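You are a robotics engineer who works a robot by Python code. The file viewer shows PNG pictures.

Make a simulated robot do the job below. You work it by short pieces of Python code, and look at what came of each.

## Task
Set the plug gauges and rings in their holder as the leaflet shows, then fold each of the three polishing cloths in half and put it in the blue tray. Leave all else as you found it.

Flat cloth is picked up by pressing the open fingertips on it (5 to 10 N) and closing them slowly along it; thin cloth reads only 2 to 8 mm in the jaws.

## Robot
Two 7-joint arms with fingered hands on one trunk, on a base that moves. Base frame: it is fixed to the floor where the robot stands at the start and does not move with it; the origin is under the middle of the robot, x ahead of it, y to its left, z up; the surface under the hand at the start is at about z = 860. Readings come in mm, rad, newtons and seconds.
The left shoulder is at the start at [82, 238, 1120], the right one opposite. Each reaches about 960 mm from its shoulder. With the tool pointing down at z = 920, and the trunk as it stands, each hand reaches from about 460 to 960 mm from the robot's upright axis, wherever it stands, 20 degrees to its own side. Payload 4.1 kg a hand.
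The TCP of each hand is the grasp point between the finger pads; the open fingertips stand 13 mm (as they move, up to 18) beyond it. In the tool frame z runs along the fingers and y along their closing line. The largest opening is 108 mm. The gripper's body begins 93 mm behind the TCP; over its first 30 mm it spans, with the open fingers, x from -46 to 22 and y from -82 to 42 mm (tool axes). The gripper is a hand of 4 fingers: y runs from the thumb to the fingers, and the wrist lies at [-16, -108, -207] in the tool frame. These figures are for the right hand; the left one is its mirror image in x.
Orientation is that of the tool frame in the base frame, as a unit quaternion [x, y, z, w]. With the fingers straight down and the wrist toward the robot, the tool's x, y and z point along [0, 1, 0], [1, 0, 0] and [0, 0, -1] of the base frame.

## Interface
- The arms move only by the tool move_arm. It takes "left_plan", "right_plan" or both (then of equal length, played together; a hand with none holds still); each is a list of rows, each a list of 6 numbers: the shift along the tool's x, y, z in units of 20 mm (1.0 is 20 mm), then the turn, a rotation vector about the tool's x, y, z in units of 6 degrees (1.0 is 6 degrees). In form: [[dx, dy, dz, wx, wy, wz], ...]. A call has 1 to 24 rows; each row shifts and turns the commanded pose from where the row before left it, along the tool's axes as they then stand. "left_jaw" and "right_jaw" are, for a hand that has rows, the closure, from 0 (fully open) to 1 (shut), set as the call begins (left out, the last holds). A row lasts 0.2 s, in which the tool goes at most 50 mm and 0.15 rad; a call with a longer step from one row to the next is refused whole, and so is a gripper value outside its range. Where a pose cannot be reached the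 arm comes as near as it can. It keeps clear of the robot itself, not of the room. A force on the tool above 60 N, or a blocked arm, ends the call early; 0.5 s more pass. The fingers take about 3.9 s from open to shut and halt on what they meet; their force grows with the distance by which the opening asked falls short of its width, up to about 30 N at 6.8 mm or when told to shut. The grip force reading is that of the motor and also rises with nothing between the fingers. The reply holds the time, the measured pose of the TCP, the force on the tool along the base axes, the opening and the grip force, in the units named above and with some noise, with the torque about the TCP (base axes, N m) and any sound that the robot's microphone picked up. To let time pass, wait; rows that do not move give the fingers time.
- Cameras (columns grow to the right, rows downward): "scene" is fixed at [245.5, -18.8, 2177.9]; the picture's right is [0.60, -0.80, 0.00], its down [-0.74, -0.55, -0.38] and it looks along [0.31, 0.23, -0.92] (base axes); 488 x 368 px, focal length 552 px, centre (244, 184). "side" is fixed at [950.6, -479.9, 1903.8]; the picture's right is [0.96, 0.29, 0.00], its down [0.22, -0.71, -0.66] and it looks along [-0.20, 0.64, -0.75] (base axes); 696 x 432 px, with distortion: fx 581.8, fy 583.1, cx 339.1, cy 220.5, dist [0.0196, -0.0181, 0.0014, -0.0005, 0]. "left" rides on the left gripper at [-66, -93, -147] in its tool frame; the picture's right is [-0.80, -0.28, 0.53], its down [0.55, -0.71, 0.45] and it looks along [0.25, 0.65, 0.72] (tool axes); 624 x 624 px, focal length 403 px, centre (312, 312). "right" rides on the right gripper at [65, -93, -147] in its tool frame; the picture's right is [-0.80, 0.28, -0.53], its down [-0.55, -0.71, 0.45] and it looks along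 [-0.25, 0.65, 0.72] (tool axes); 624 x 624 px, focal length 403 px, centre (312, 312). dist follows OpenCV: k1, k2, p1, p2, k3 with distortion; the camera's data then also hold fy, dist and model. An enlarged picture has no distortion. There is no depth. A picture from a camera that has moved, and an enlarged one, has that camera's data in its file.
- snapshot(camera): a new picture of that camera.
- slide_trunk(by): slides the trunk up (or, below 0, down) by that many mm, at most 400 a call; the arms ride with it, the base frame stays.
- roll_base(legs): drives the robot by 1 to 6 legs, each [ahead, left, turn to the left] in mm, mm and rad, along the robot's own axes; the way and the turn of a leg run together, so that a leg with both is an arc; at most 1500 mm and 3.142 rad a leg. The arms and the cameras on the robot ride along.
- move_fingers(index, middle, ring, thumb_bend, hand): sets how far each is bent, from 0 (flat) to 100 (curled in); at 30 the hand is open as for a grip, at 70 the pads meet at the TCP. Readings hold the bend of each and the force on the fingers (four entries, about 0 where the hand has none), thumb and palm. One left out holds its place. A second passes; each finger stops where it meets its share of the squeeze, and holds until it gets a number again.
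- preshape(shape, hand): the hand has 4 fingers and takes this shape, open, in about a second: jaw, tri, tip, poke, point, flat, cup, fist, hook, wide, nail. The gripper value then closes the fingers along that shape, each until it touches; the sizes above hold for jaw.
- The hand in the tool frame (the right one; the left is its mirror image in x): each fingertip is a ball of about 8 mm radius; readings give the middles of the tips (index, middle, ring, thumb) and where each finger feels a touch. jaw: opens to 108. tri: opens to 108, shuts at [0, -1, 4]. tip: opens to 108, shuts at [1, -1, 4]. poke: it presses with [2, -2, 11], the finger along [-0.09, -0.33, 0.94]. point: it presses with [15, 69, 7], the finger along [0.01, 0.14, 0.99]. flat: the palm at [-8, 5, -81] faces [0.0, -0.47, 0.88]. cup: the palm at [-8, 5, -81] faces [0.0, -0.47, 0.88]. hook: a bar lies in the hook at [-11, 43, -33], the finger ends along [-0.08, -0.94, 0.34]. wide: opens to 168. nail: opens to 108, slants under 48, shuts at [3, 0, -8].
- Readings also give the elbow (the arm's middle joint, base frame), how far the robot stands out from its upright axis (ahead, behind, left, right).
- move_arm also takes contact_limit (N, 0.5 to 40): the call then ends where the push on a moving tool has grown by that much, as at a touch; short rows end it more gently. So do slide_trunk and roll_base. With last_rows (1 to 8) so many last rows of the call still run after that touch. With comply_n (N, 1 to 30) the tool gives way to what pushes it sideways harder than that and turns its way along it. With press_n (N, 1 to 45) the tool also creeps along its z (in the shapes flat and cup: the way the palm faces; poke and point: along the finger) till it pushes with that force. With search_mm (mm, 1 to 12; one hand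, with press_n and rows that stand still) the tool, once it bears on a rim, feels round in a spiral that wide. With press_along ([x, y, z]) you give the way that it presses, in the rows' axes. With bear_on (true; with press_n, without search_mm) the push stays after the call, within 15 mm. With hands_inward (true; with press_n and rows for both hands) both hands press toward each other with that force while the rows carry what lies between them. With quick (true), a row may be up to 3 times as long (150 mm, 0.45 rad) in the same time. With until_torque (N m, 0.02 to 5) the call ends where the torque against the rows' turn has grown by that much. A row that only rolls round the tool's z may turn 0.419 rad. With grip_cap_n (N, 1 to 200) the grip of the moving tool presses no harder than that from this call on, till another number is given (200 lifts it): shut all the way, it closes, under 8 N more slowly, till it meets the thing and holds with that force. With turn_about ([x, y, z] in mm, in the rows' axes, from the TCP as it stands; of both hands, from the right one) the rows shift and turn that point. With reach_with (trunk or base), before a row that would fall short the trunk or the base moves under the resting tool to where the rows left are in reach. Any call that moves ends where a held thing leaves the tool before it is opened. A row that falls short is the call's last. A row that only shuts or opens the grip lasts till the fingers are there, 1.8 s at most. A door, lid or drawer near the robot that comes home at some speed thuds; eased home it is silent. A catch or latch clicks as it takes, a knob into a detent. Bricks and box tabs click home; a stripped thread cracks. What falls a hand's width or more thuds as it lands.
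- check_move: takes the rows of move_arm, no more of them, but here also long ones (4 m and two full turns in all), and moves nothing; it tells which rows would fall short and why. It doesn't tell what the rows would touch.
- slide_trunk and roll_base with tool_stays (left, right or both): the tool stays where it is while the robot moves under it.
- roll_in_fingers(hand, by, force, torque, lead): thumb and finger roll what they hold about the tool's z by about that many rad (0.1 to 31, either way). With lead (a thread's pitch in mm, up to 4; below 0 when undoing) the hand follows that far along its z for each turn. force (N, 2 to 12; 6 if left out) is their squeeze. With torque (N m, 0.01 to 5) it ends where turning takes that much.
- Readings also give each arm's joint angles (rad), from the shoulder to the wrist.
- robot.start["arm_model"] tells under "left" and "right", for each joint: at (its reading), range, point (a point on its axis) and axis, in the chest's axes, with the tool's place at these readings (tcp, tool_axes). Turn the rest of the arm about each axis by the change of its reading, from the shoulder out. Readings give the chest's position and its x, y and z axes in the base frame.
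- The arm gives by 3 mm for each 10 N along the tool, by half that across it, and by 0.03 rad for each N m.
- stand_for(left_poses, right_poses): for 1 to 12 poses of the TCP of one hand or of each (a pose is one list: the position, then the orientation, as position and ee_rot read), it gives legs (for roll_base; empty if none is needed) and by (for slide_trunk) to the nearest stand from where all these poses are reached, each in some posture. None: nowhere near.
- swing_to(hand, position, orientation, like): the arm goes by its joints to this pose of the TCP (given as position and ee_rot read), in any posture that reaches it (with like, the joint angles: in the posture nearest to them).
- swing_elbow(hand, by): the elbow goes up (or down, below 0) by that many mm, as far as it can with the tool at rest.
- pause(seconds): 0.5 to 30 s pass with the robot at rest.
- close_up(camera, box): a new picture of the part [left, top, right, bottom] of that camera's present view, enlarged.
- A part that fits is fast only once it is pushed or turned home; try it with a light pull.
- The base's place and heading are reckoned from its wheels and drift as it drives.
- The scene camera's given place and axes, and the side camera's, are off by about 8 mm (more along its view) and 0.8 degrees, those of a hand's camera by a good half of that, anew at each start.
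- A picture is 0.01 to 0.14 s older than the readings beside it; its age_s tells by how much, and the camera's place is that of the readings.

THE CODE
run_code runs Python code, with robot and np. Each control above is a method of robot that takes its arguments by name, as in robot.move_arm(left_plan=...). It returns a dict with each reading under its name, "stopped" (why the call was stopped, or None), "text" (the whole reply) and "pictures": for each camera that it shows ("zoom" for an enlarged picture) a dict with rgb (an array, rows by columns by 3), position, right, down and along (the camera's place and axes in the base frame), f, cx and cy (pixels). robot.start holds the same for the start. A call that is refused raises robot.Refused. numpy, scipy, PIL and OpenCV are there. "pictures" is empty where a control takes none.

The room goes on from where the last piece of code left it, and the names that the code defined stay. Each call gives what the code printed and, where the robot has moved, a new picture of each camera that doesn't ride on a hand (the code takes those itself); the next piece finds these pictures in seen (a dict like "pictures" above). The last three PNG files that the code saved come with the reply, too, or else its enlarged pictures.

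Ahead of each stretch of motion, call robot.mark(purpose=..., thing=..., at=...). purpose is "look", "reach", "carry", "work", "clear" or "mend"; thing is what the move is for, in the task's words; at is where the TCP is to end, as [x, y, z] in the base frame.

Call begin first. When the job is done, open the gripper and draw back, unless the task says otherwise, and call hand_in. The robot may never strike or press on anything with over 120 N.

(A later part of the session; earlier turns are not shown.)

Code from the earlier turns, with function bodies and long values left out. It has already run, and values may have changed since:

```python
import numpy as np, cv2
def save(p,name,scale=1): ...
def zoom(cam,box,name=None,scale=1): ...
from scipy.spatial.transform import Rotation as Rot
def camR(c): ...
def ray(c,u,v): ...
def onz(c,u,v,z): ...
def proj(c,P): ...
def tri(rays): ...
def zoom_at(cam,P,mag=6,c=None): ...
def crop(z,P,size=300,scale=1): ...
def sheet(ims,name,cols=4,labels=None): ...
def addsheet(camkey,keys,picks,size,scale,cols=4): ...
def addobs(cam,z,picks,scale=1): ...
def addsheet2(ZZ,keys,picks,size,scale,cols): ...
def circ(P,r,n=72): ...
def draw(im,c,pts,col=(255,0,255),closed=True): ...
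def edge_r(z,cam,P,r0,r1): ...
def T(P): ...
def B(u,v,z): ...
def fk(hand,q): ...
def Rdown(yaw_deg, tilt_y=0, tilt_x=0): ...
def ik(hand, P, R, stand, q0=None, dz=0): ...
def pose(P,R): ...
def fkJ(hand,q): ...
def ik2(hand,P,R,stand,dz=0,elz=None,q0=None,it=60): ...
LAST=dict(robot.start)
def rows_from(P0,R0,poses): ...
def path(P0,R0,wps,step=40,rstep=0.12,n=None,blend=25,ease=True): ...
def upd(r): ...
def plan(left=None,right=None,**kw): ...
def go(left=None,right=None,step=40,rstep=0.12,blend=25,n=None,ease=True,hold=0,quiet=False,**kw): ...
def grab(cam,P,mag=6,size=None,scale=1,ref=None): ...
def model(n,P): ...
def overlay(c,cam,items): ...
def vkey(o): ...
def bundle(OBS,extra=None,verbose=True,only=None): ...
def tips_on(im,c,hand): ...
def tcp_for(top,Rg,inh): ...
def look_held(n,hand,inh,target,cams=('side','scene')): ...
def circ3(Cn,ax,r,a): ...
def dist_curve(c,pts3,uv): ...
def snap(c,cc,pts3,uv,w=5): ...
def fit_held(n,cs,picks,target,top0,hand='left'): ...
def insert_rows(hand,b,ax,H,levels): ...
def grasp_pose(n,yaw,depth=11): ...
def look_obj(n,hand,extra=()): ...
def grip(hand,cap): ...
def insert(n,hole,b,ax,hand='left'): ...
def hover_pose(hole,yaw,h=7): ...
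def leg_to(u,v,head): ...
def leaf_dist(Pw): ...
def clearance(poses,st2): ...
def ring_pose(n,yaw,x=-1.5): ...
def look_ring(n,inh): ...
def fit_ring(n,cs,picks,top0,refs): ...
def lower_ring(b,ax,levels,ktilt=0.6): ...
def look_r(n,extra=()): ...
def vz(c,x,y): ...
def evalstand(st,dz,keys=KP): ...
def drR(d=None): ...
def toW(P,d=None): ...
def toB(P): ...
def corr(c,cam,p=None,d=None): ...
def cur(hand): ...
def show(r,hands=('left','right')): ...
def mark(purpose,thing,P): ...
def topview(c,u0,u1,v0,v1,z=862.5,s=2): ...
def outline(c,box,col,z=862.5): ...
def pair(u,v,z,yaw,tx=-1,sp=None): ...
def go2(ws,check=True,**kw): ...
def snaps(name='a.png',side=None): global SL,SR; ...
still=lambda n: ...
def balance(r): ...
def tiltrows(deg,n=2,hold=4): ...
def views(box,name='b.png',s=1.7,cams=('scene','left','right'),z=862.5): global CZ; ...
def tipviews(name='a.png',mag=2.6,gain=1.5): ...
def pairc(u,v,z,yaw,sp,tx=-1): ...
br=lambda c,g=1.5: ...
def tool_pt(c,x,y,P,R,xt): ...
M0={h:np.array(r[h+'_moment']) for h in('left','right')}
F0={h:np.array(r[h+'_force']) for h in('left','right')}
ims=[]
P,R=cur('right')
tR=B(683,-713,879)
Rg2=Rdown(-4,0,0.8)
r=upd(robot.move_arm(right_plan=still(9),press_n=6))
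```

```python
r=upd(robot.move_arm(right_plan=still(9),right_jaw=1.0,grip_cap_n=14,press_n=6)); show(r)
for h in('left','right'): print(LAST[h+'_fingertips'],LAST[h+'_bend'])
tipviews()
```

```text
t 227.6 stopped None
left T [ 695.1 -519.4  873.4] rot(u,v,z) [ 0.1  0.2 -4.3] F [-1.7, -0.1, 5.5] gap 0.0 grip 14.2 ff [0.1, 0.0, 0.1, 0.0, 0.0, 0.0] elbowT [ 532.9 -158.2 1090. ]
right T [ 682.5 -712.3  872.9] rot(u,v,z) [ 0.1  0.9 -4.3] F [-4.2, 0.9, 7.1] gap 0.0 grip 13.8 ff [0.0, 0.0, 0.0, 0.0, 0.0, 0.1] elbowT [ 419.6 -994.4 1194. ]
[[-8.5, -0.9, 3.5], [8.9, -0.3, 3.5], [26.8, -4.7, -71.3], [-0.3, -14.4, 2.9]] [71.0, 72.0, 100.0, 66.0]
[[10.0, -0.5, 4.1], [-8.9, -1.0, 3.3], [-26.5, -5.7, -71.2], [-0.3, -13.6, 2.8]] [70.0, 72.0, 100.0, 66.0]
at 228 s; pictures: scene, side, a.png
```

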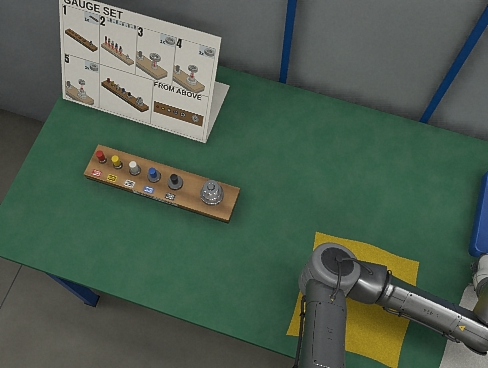

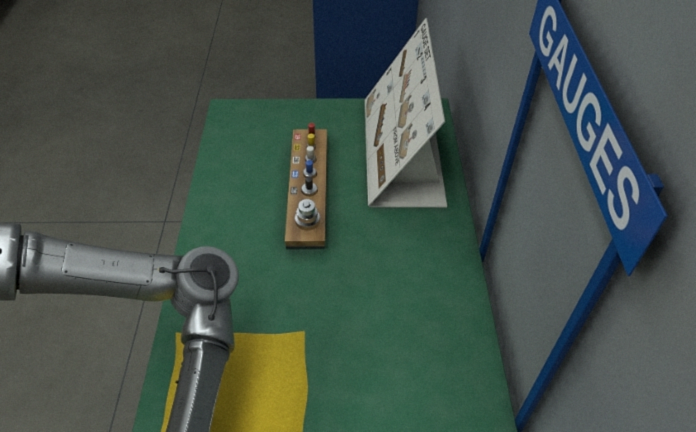

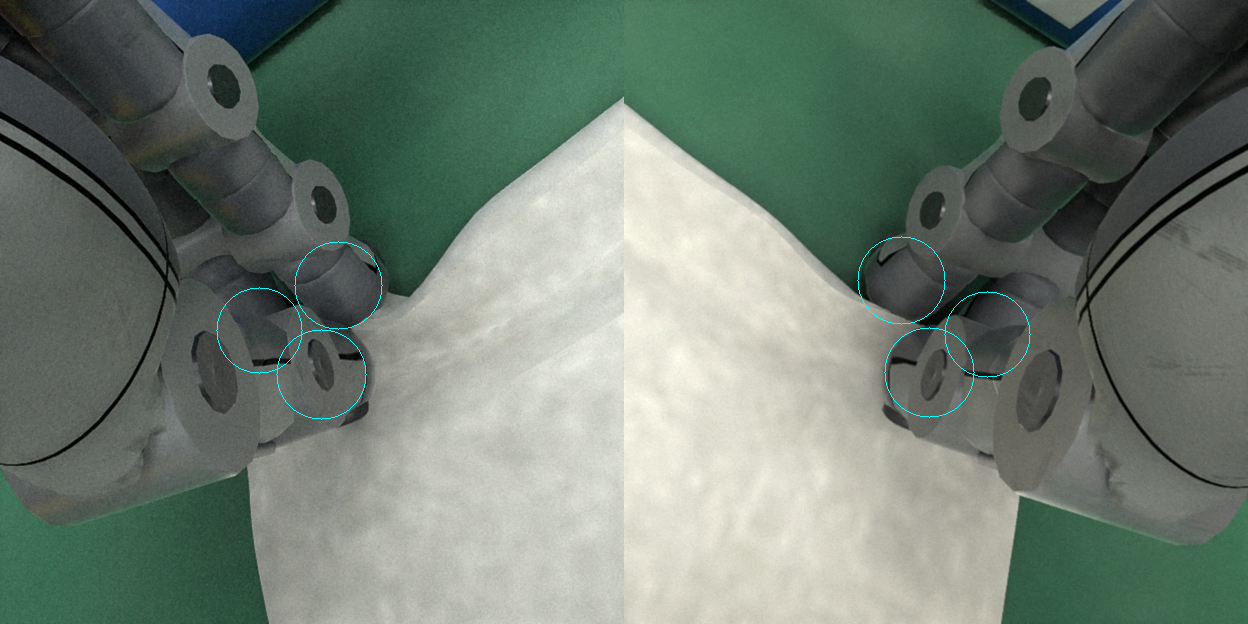

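```python
print(T(cur('left')[0]),T(cur('right')[0]))
sp=96.5
w=[pairc(690,-616,902,-3.8,sp,0),pairc(706,-617,935,-3.5,sp,0)]
mark('work','white polishing cloth',w[-1][0][0])
r=go2(w,step=16,blend=15)
for h in('left','right'): print(LAST[h+'_fingertips'],LAST[h+'_bend'])
snaps('a.png')
```

```text
[ 695.1 -519.4  873.4] [ 682.5 -712.3  872.9]
t 229.3 stopped None
left T [ 711.9 -520.5  932.5] rot(u,v,z) [-0.2  0.  -3.5] F [0.1, -1.3, 1.1] gap 0.0 grip 13.5 ff [0.0, 0.1, 0.0, 0.0, 0.0, 0.1] elbowT [ 546.2 -159.2 1124. ]
right T [ 701.1 -713.9  932.1] rot(u,v,z) [-0.1  0.3 -3.7] F [-3.1, 1.2, 0.6] gap 0.0 grip 13.9 ff [0.0, 0.0, 0.0, 0.0, 0.0, 0.0] elbowT [ 419.9 -996.6 1226. ]
[[-8.6, -3.9, 2.1], [8.5, 0.4, 3.8], [26.8, -4.7, -71.3], [0.2, -12.6, 3.2]] [72.0, 71.0, 100.0, 68.0]
[[10.0, -0.5, 4.1], [-7.9, 0.0, 4.6], [-26.5, -5.7, -71.2], [0.1, -13.3, 3.3]] [71.0, 71.0, 100.0, 67.0]
at 229 s; pictures: scene, side, a.png
```

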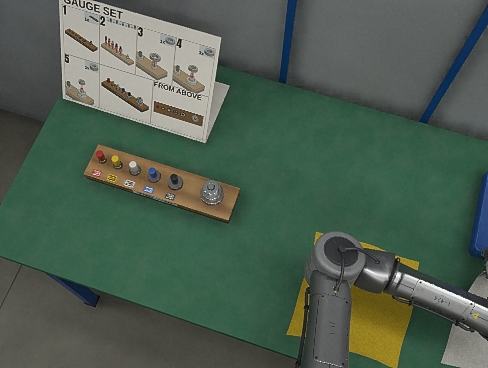

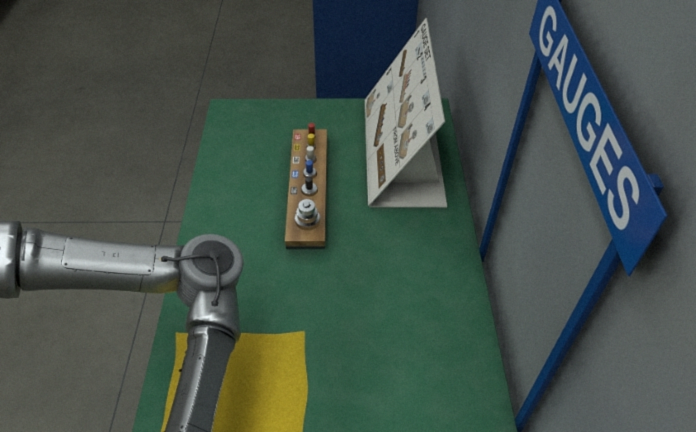

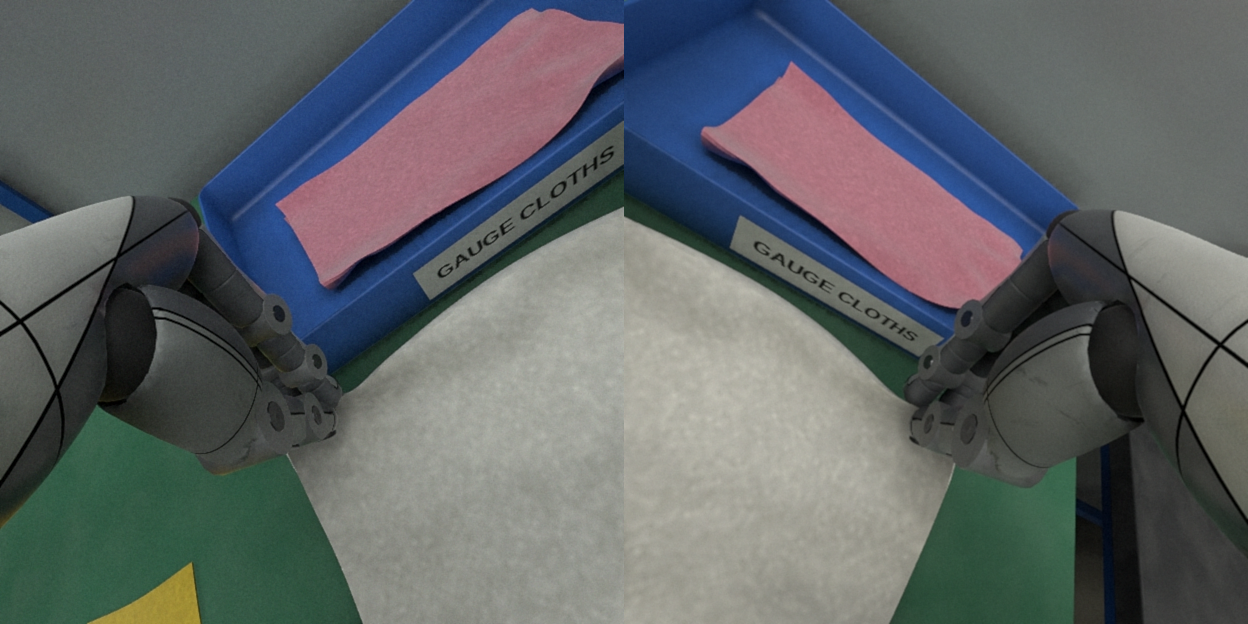

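```python
w=[pairc(742,-620,958,-3,sp,0)]
mark('work','white polishing cloth',w[-1][0][0])
r=go2(w,step=16,blend=15)
snaps('a.png'); views((400,800,-820,-420),'b.png',s=1.5)
```

```text
t 230.6 stopped None
left T [ 746.8 -524.   957.9] rot(u,v,z) [-0.1  0.1 -3.1] F [-0.9, 0.6, 0.0] gap 0.0 grip 13.7 ff [0.0, 0.0, 0.0, 0.0, 0.0, 0.0] elbowT [ 553.6 -168.9 1142. ]
right T [ 736.5 -715.9  958.6] rot(u,v,z) [ 0.3 -0.4 -3. ] F [-1.4, 1.4, -2.0] gap 0.0 grip 14.1 ff [0.0, 0.0, 0.0, 0.0, 0.1, 0.0] elbowT [ 428.3 -989.8 1235. ]
at 231 s; pictures: scene, side, a.png, b.png
```

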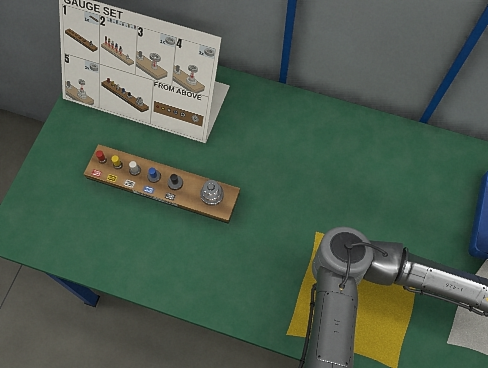

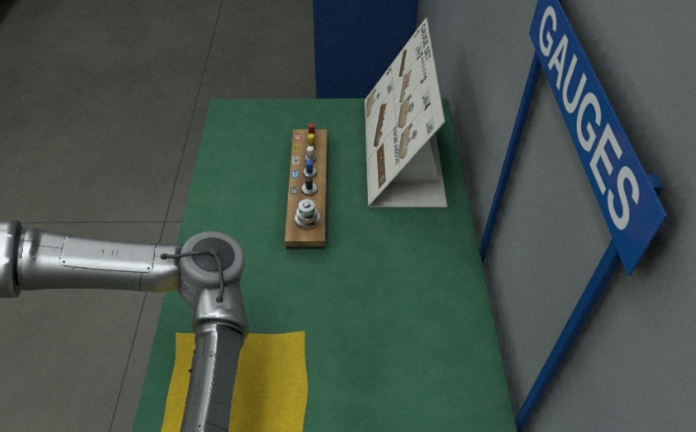

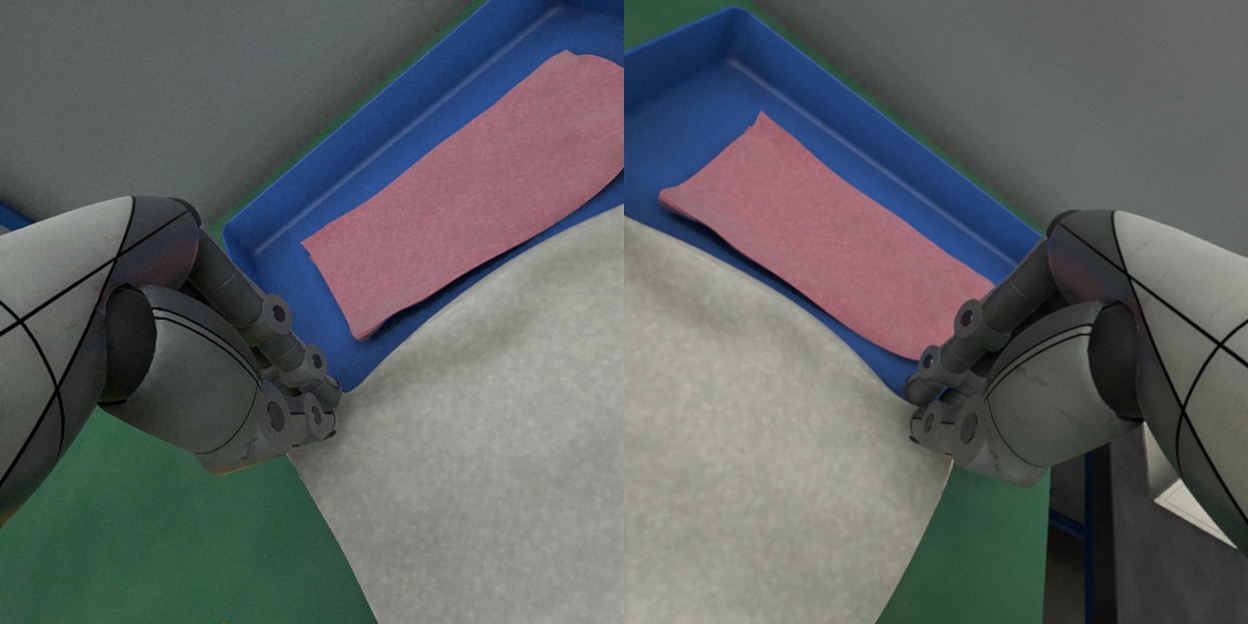

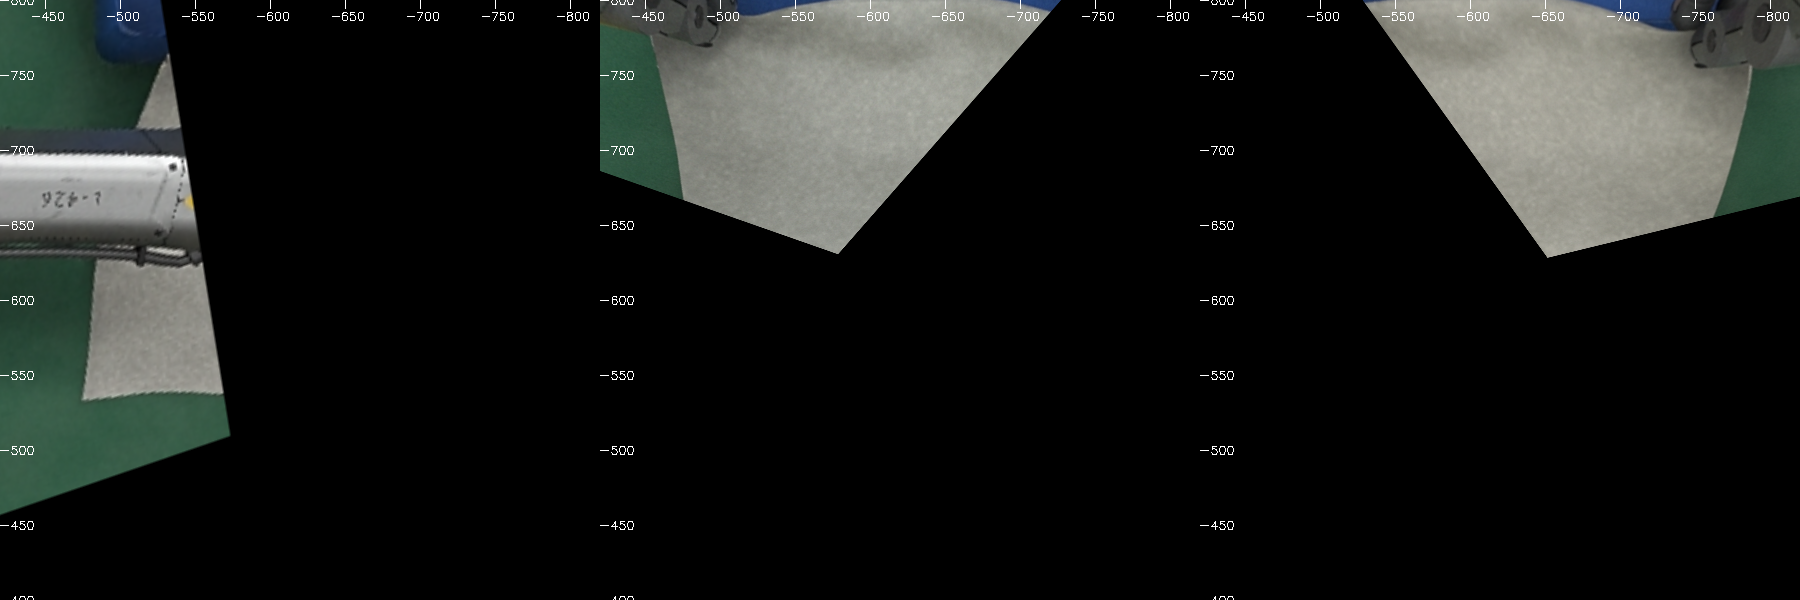

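```python
for ul in (560,570,580,590):
    w=[pairc(680,-617,968,-3,sp,0),pairc(ul+30,-613,935,-3,sp,0),pairc(ul,-611,888,-3,sp,0)]
    print(ul,robot.check_move(**plan(left=[x[0] for x in w],right=[x[1] for x in w],step=20))['text'][:400])
```

```text
560 every row is in reach
left fingertips at the last pose, as now bent (base frame): [[685.0, -327.0, 885.0], [686.0, -311.0, 883.0], [676.0, -293.0, 958.0], [675.0, -322.0, 884.0]]
right fingertips at the last pose, as now bent (base frame): [[731.0, -497.0, 884.0], [737.0, -514.0, 884.0], [736.0, -534.0, 959.0], [722.0, -510.0, 885.0]]
570 every row is in reach
left fingertips at the last pose, as now bent (base frame): [[694.0, -324.0, 885.0], [695.0, -307.0, 883.0], [685.0, -290.0, 958.0], [685.0, -318.0, 884.0]]
right fingertips at the last pose, as now bent (base frame): [[741.0, -494.0, 884.0], [746.0, -511.0, 884.0], [745.0, -531.0, 959.0], [732.0, -507.0, 885.0]]
580 every row is in reach
left fingertips at the last pose, as now bent (base frame): [[704.0, -321.0, 885.0], [705.0, -305.0, 883.0], [695.0, -288.0, 958.0], [694.0, -316.0, 884.0]]
right fingertips at the last pose, as now bent (base frame): [[750.0, -491.0, 884.0], [756.0, -508.0, 884.0], [755.0, -528.0, 959.0], [741.0, -504.0, 885.0]]
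590 every row is in reach
left fingertips at the last pose, as now bent (base frame): [[713.0, -318.0, 886.0], [714.0, -302.0, 884.0], [704.0, -284.0, 959.0], [704.0, -313.0, 884.0]]
right fingertips at the last pose, as now bent (base frame): [[760.0, -488.0, 884.0], [766.0, -505.0, 884.0], [764.0, -525.0, 959.0], [751.0, -501.0, 885.0]]
at 231 s; pictures: scene, side
```

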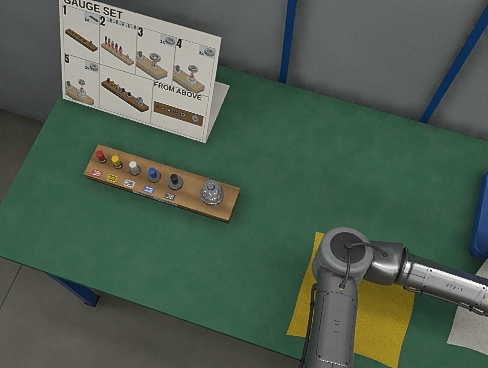

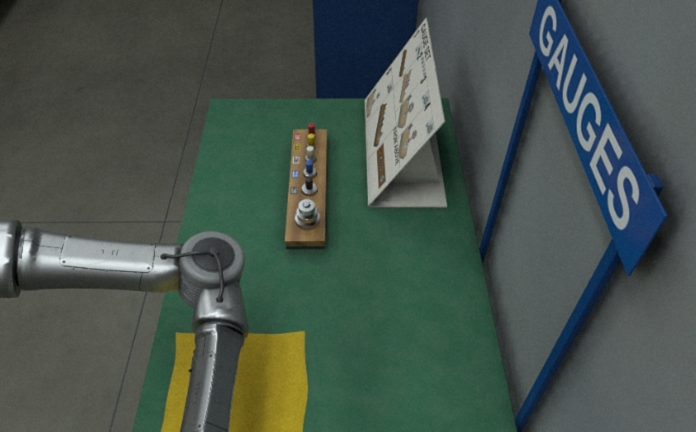

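```python
w=[pairc(680,-614,968,-3.5,sp,0),pairc(625,-610,948,-3.5,sp,0),pairc(590,-607,922,-3.5,sp,0)]
mark('work','white polishing cloth',w[-1][0][0])
r=go2(w,step=20,blend=25)
snaps('a.png'); views((460,760,-800,-420),'b.png',s=1.6)
```

```text
t 233.1 stopped None
left T [ 595.8 -511.2  921.4] rot(u,v,z) [-0.2  0.  -3.1] F [0.4, -0.1, 0.3] gap 0.0 grip 14.1 ff [0.0, 0.1, 0.1, 0.0, 0.1, 0.0] elbowT [ 531.8 -151.6 1091. ]
right T [ 583.8 -704.7  921. ] rot(u,v,z) [-0.3  0.2 -3. ] F [-0.5, 1.5, 0.5] gap 0.0 grip 14.6 ff [0.0, 0.1, 0.0, 0.0, 0.0, 0.1] elbowT [  385.3 -1020.4  1226. ]
at 233 s; pictures: scene, side, a.png, b.png
```

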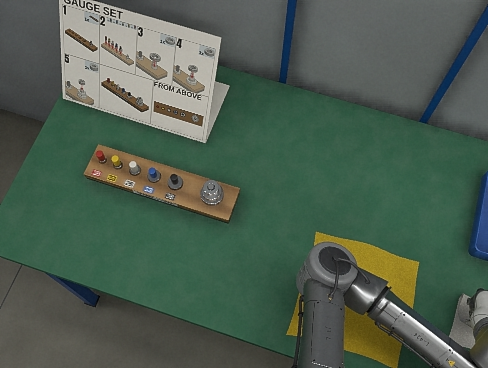

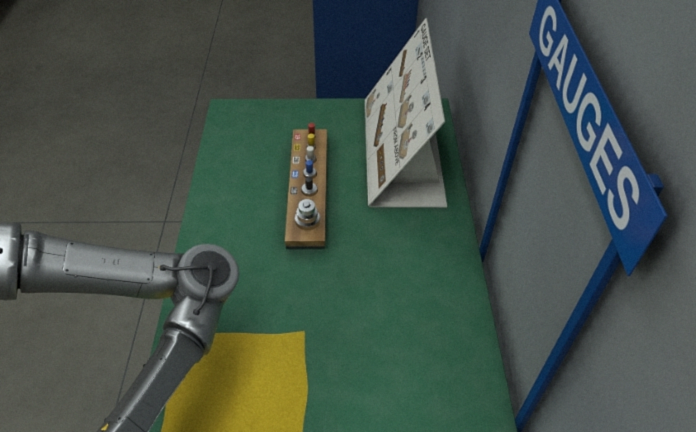

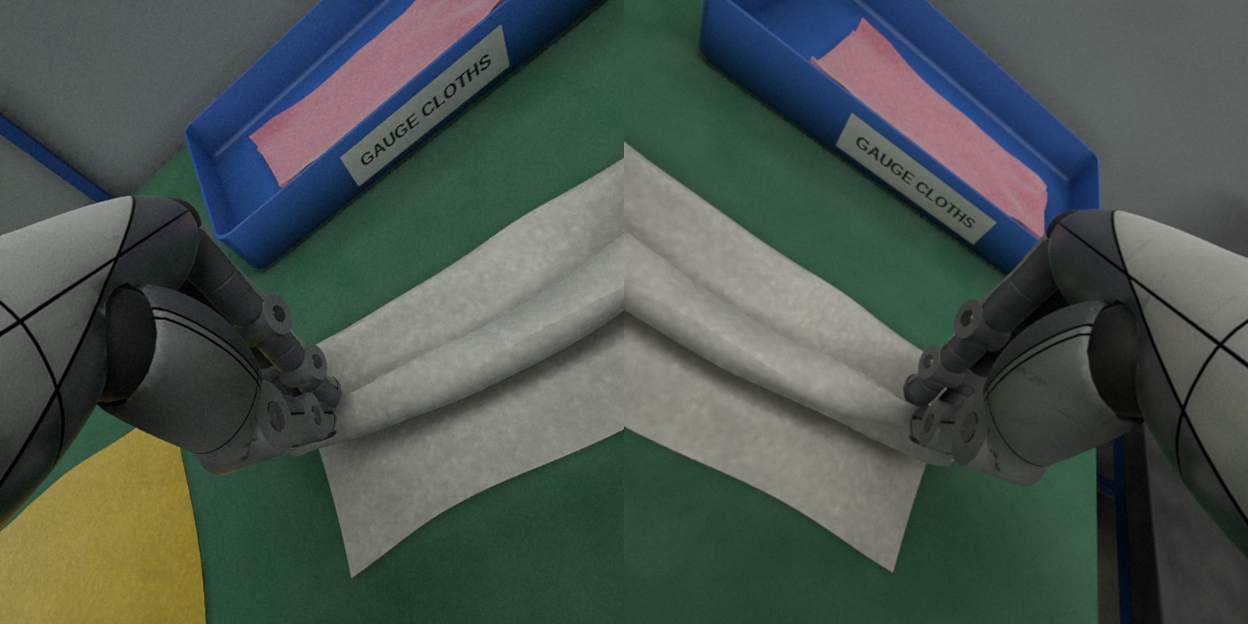

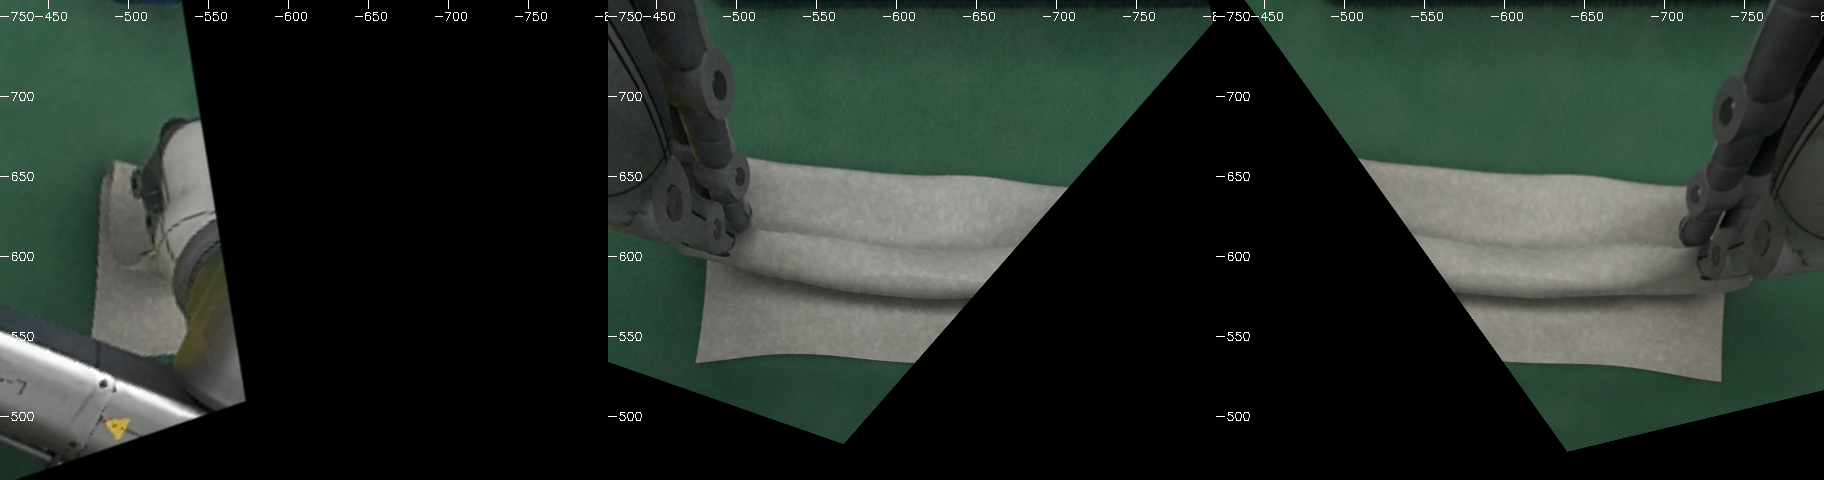

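```python
w=[pairc(582,-607,889,-3.5,sp,0)]
mark('work','white polishing cloth',w[-1][0][0])
r=go2(w,step=14)
snaps('a.png'); views((460,760,-800,-420),'b.png',s=1.6)
```

```text
t 234.6 stopped None
left T [ 588.2 -510.2  889.1] rot(u,v,z) [ 0.2 -0.3 -3.7] F [-0.6, 1.2, 2.1] gap 0.0 grip 13.8 ff [0.1, 0.0, 0.0, 0.0, 0.1, 0.0] elbowT [ 524.8 -150.5 1075. ]
right T [ 576.7 -703.   889.3] rot(u,v,z) [-0.  -0.2 -3.7] F [-2.0, 0.3, 0.5] gap 0.0 grip 14.3 ff [0.1, 0.0, 0.1, 0.1, 0.0, 0.0] elbowT [  385.9 -1018.5  1204. ]
at 235 s; pictures: scene, side, a.png, b.png
```

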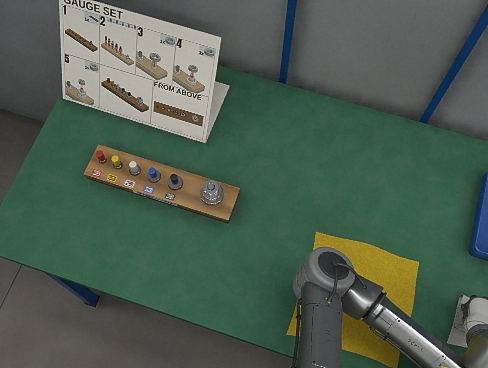

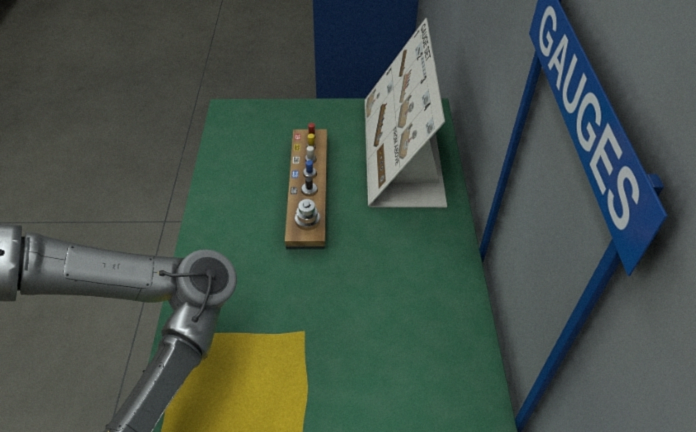

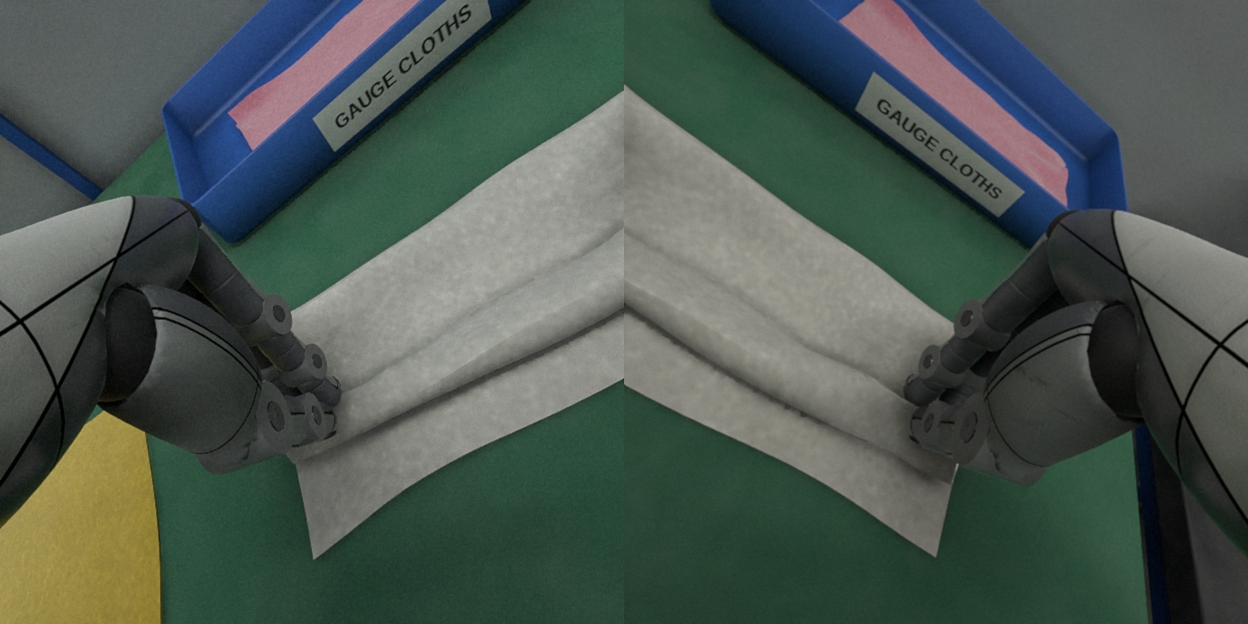

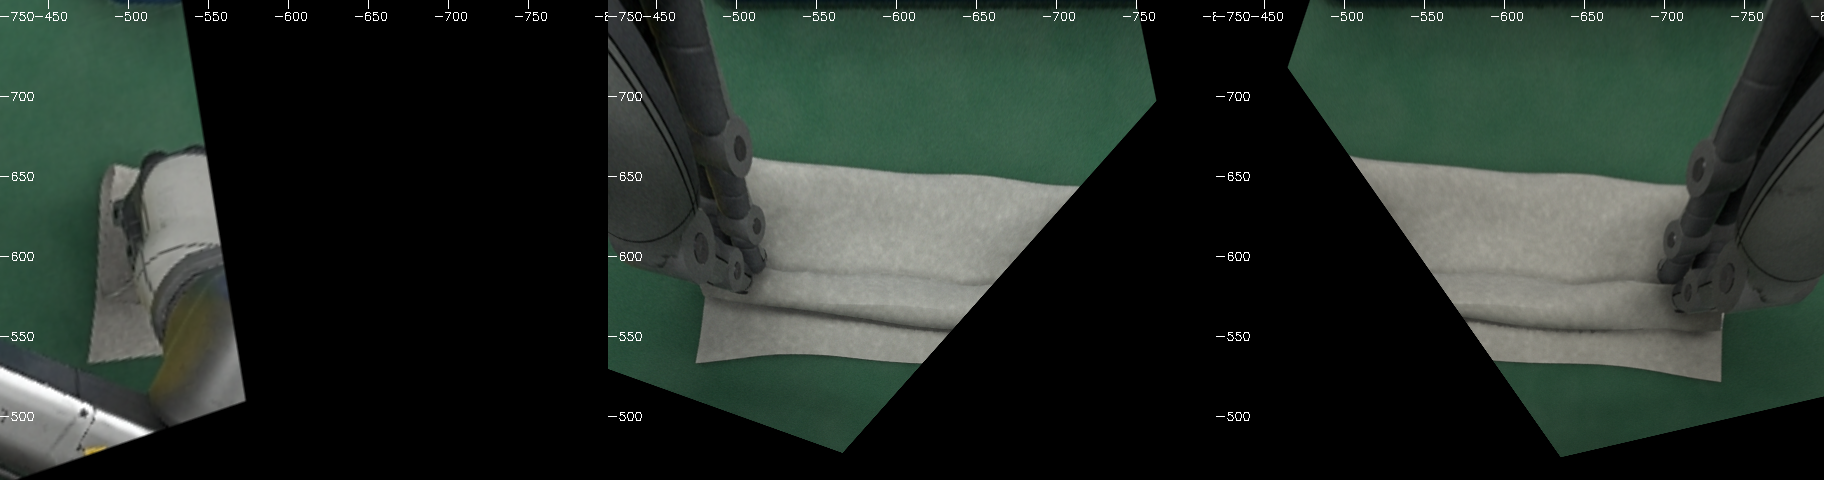

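```python
mark('clear','white polishing cloth',cur('left')[0]+[0,0,20])
rel=[[0,-1.2/20,0,0,0,0] for _ in range(5)]
r=upd(robot.move_arm(left_plan=rel,right_plan=rel,left_jaw=0.77,right_jaw=0.77)); show(r)
w=[pairc(578,-607,912,-3.5,sp,0),pairc(636,-612,906,-4.5,sp,0)]
mark('reach','white polishing cloth',w[-1][0][0])
r=go2(w,step=20,blend=15)
snaps('a.png'); views((460,760,-800,-420),'b.png',s=1.6)
```

```text
t 236.0 stopped None
left T [ 582.6 -509.5  889.5] rot(u,v,z) [ 0.2 -0.3 -3.7] F [-0.7, 1.2, 1.3] gap 24.8 grip 0.0 ff [0.0, 0.0, 0.1, 0.0, 0.0, 0.0] elbowT [ 523.8 -150.2 1073. ]
right T [ 570.8 -702.9  889.4] rot(u,v,z) [-0.  -0.2 -3.7] F [-2.5, 0.9, -0.8] gap 26.0 grip 0.1 ff [0.0, 0.0, 0.0, 0.1, 0.0, 0.0] elbowT [  384.6 -1019.1  1203. ]
t 237.4 stopped None
left T [ 643.8 -516.2  906.1] rot(u,v,z) [-0.1  0.1 -4.7] F [-1.2, 0.1, -0.2] gap 25.1 grip 0.1 ff [0.1, 0.0, 0.1, 0.0, 0.0, 0.1] elbowT [ 534.6 -149.3 1098. ]
right T [ 628.3 -708.   906.4] rot(u,v,z) [ 0.2 -0.  -4.3] F [-1.1, 0.8, -2.3] gap 26.0 grip 0.1 ff [0.1, 0.0, 0.0, 0.0, 0.0, 0.0] elbowT [  398.7 -1011.   1218. ]
at 237 s; pictures: scene, side, a.png, b.png
```

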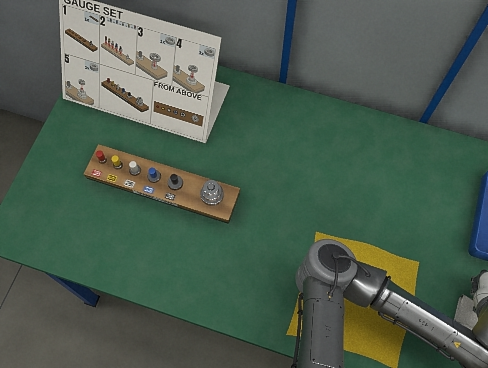

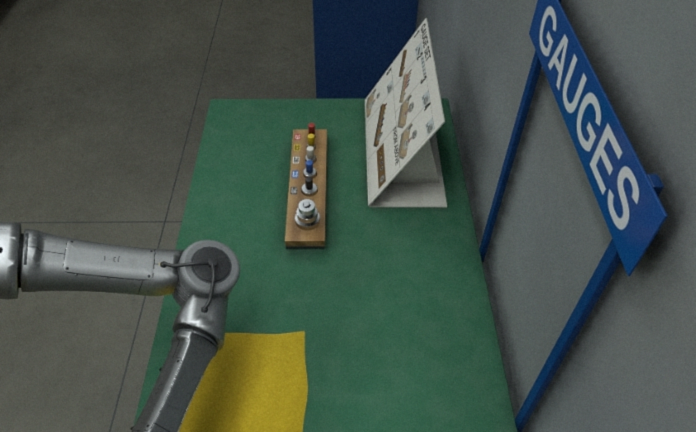

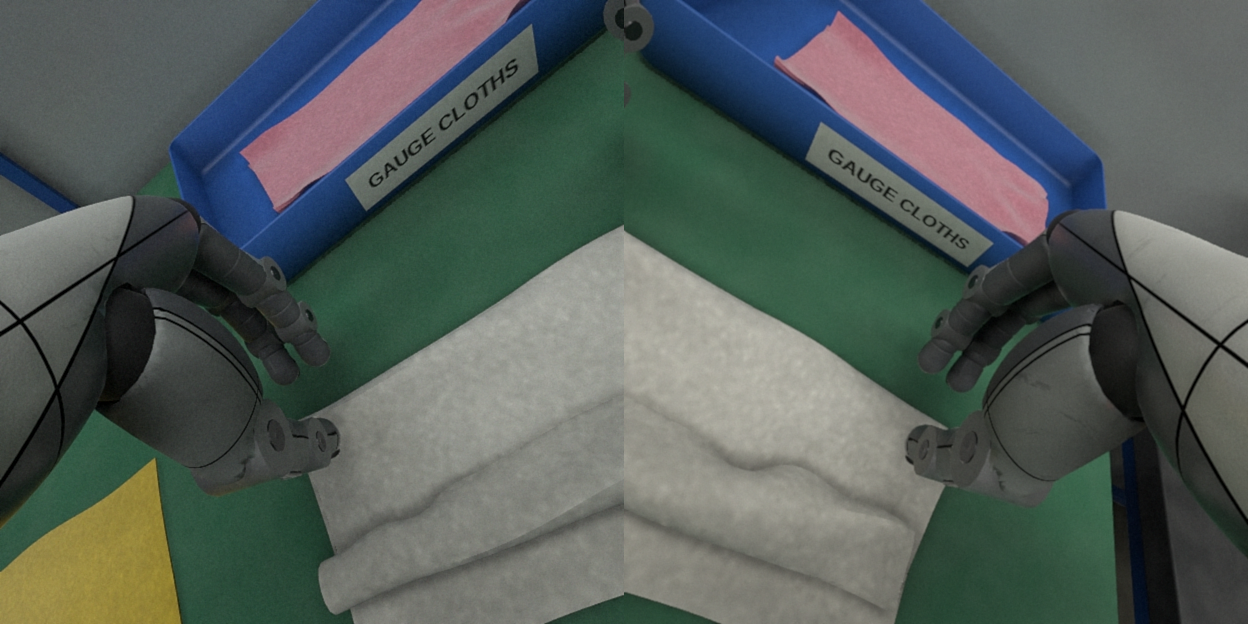

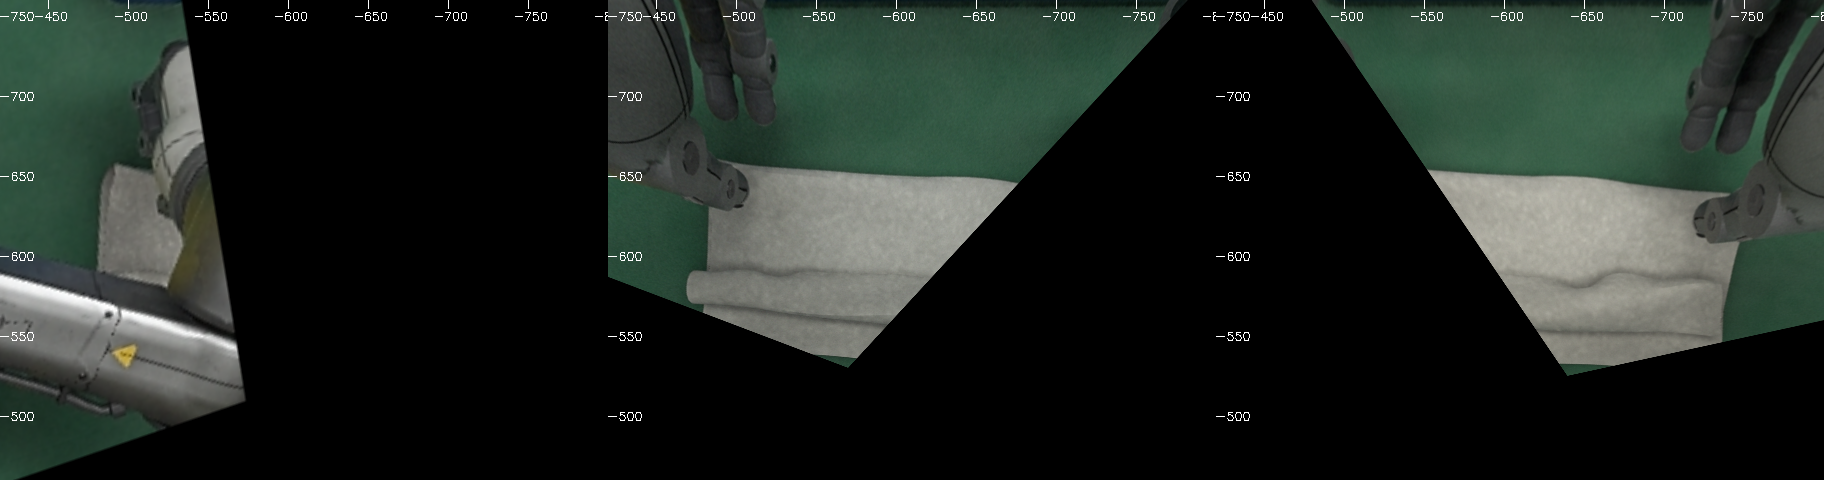

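```python
tL=B(645,-516.5,880); tR=B(629,-712,880)
mark('reach','white polishing cloth',tL)
r=go(left=[(tL,Rdown(-4.5,0,0.6))],right=[(tR,Rdown(-4.5,0,1.2))],n=3)
M0={h:np.array(r[h+'_moment']) for h in('left','right')}; F0={h:np.array(r[h+'_force']) for h in('left','right')}
r=upd(robot.move_arm(left_plan=still(8),right_plan=still(8),press_n=5.5)); show(r); balance(r)
tipviews()
```

```text
t 238.5 stopped None
left T [ 644.2 -516.6  879.3] rot(u,v,z) [-0.1  0.7 -4.5] F [-0.5, 0.2, 0.1] gap 25.1 grip 0.1 ff [0.0, 0.1, 0.0, 0.0, 0.1, 0.0] elbowT [ 530.5 -149.1 1087. ]
right T [ 629.  -711.6  879.2] rot(u,v,z) [ 0.1  1.2 -4.8] F [-2.0, 1.6, -0.2] gap 26.0 grip 0.2 ff [0.0, 0.0, 0.1, 0.0, 0.1, 0.1] elbowT [  400.5 -1008.4  1203. ]
t 240.6 stopped None
left T [ 644.6 -516.9  874.3] rot(u,v,z) [-0.2  0.7 -4.7] F [-1.1, 1.3, 5.7] gap 23.5 grip 0.1 ff [0.0, 0.1, 0.0, 0.1, 0.0, 0.0] elbowT [ 529.3 -149.8 1083. ]
right T [ 628.6 -711.7  873.5] rot(u,v,z) [ 0.   1.3 -4.8] F [-1.3, 1.2, 6.5] gap 24.6 grip 0.1 ff [0.4, 0.1, 0.1, 0.0, 0.0, 0.0] elbowT [  400.8 -1007.4  1200. ]
left dF [-0.6  1.1  5.6] dM [-0.07, 0.18, -0.12] centre of push (u) -32 [[-10.4, 20.7, 5.1], [8.9, 20.0, 4.0], [27.3, -8.4, -60.1], [1.9, -21.5, 4.0]] None
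right dF [ 0.7 -0.4  6.7] dM [0.14, 0.26, 0.0] centre of push (u) -39 [[10.3, 20.3, 3.8], [-8.7, 20.2, 3.5], [-27.2, -8.0, -58.7], [-1.2, -21.0, 2.7]] None
at 241 s; pictures: scene, side, a.png
```

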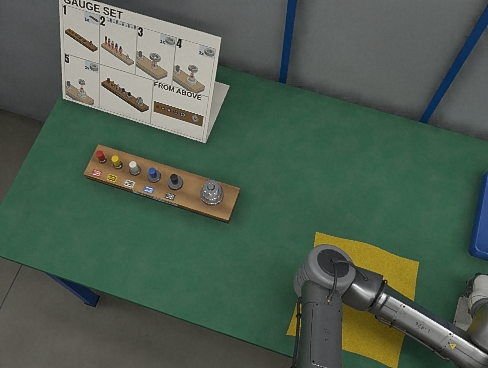

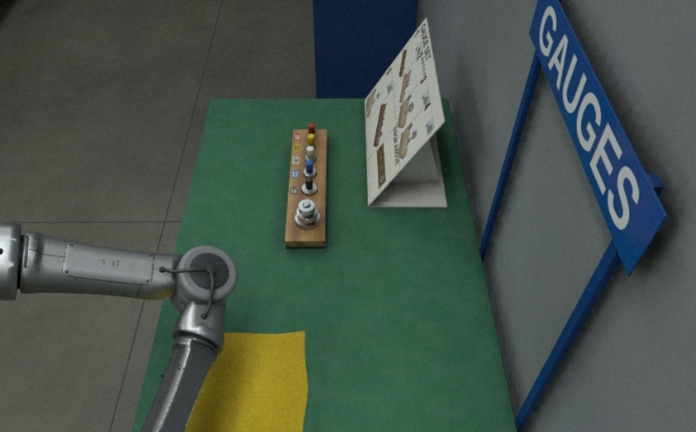

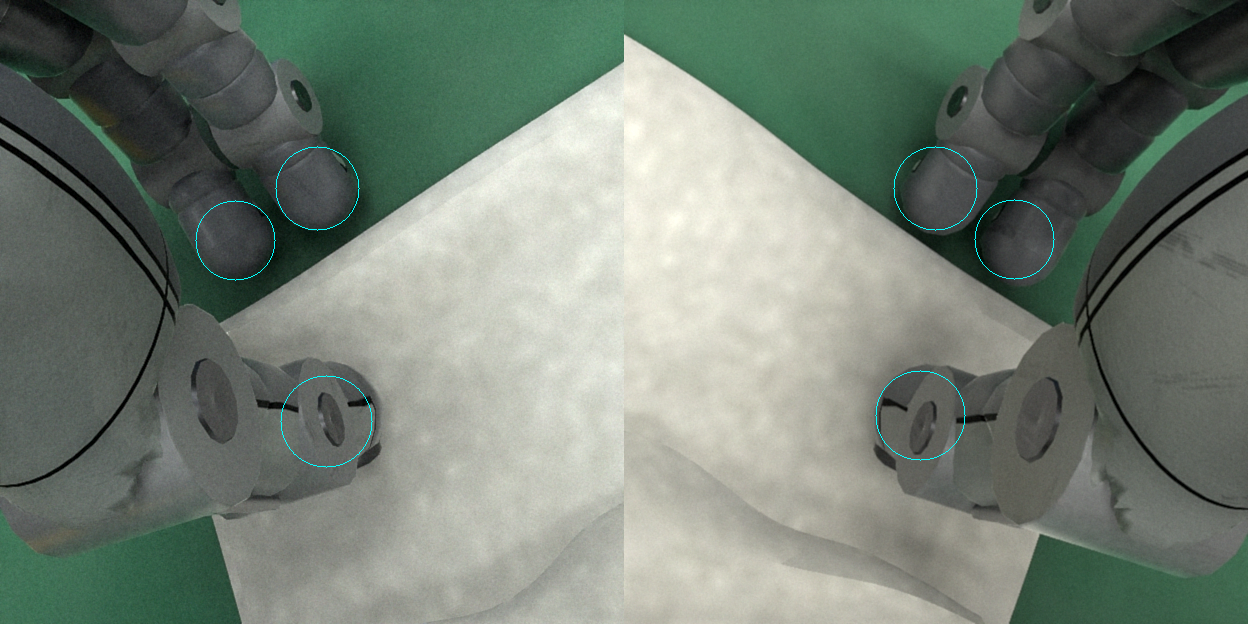

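```python
mark('work','white polishing cloth',cur('left')[0])
lp=[[0,0,0,0.1,0,0]]+still(8)
print(T(Rot.from_matrix(cur('left')[1]@Rot.from_rotvec([np.radians(0.6),0,0]).as_matrix()@Rdown(0).T).as_rotvec()*57.3))
r=upd(robot.move_arm(left_plan=lp,right_plan=still(9),left_jaw=1.0,right_jaw=1.0,grip_cap_n=14,press_n=5.5)); show(r)
for h in('left','right'): print(LAST[h+'_fingertips'],LAST[h+'_bend'])
tipviews()
```

```text
[-0.2  1.3 -4.7]
t 242.9 stopped None
left T [ 644.4 -516.7  873.5] rot(u,v,z) [ 0.1  1.  -4.3] F [1.5, 0.4, 4.6] gap 0.0 grip 14.4 ff [0.0, 0.0, 0.0, 0.0, 0.1, 0.0] elbowT [ 528.6 -151.7 1083. ]
right T [ 628.7 -711.9  872.4] rot(u,v,z) [ 0.1  1.2 -4.8] F [-1.4, 1.4, 5.3] gap 0.0 grip 13.7 ff [0.0, 0.0, 0.1, 0.0, 0.0, 0.0] elbowT [  400.8 -1007.4  1198.9]
[[-8.8, 1.7, 3.3], [12.1, 1.1, 3.7], [26.4, -7.7, -66.8], [-0.2, -13.2, 3.1]] [70.0, 71.0, 100.0, 66.0]
[[10.4, -1.1, 3.8], [-10.2, -3.8, 1.7], [-26.3, -6.3, -68.3], [0.9, -8.3, 2.4]] [71.0, 73.0, 100.0, 68.0]
at 243 s; pictures: scene, side, a.png
```

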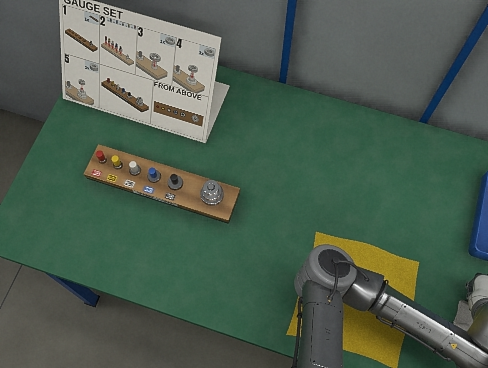

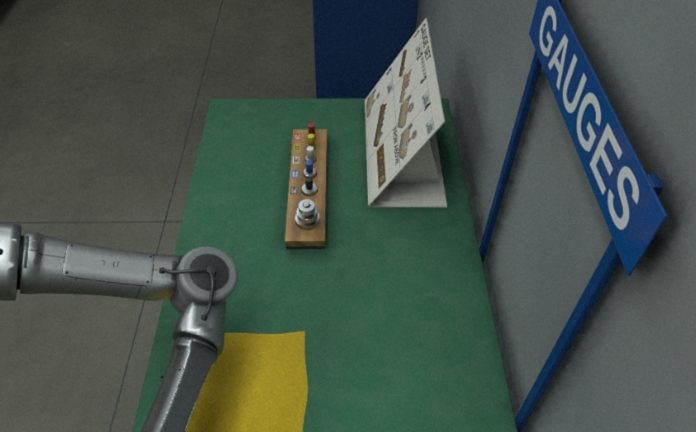

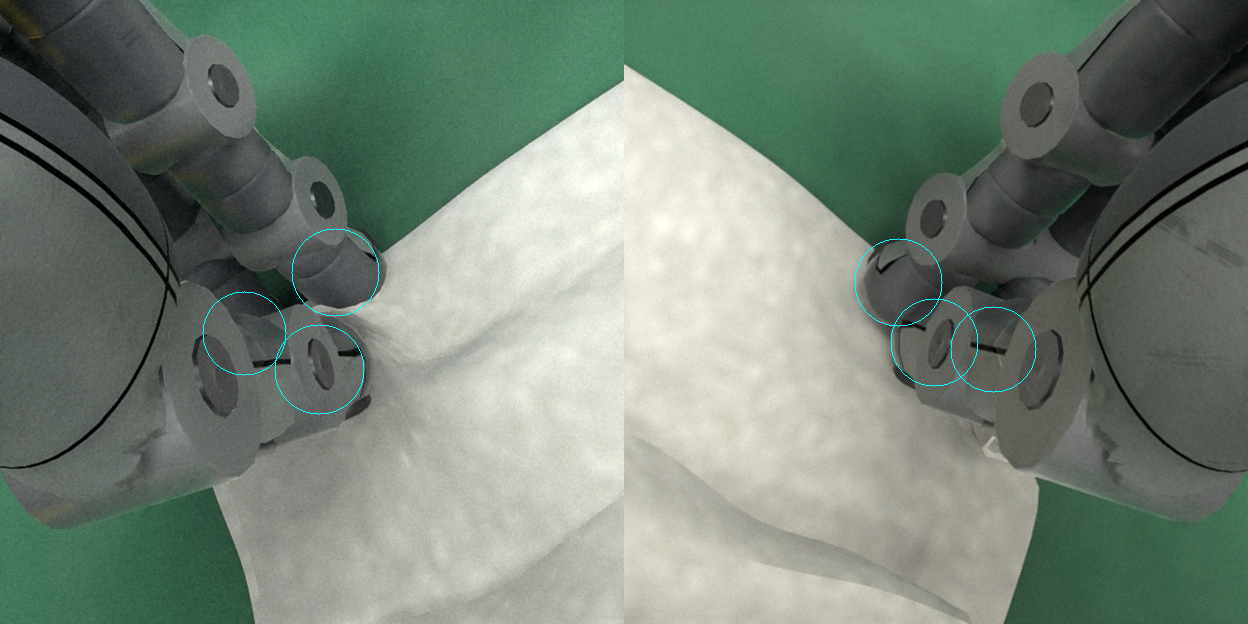

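```python
ims=[]
for h in('left','right'):
    c=grab(h,cur(h)[0]-[0,0,8],mag=4.5); im=np.clip(np.asarray(c['rgb']).astype(float)*1.4,0,255).astype(np.uint8); ims.append(im)
sheet(ims,'a.png',2)
snaps('b.png')
```

```text
at 243 s; pictures: a.png, b.png
```

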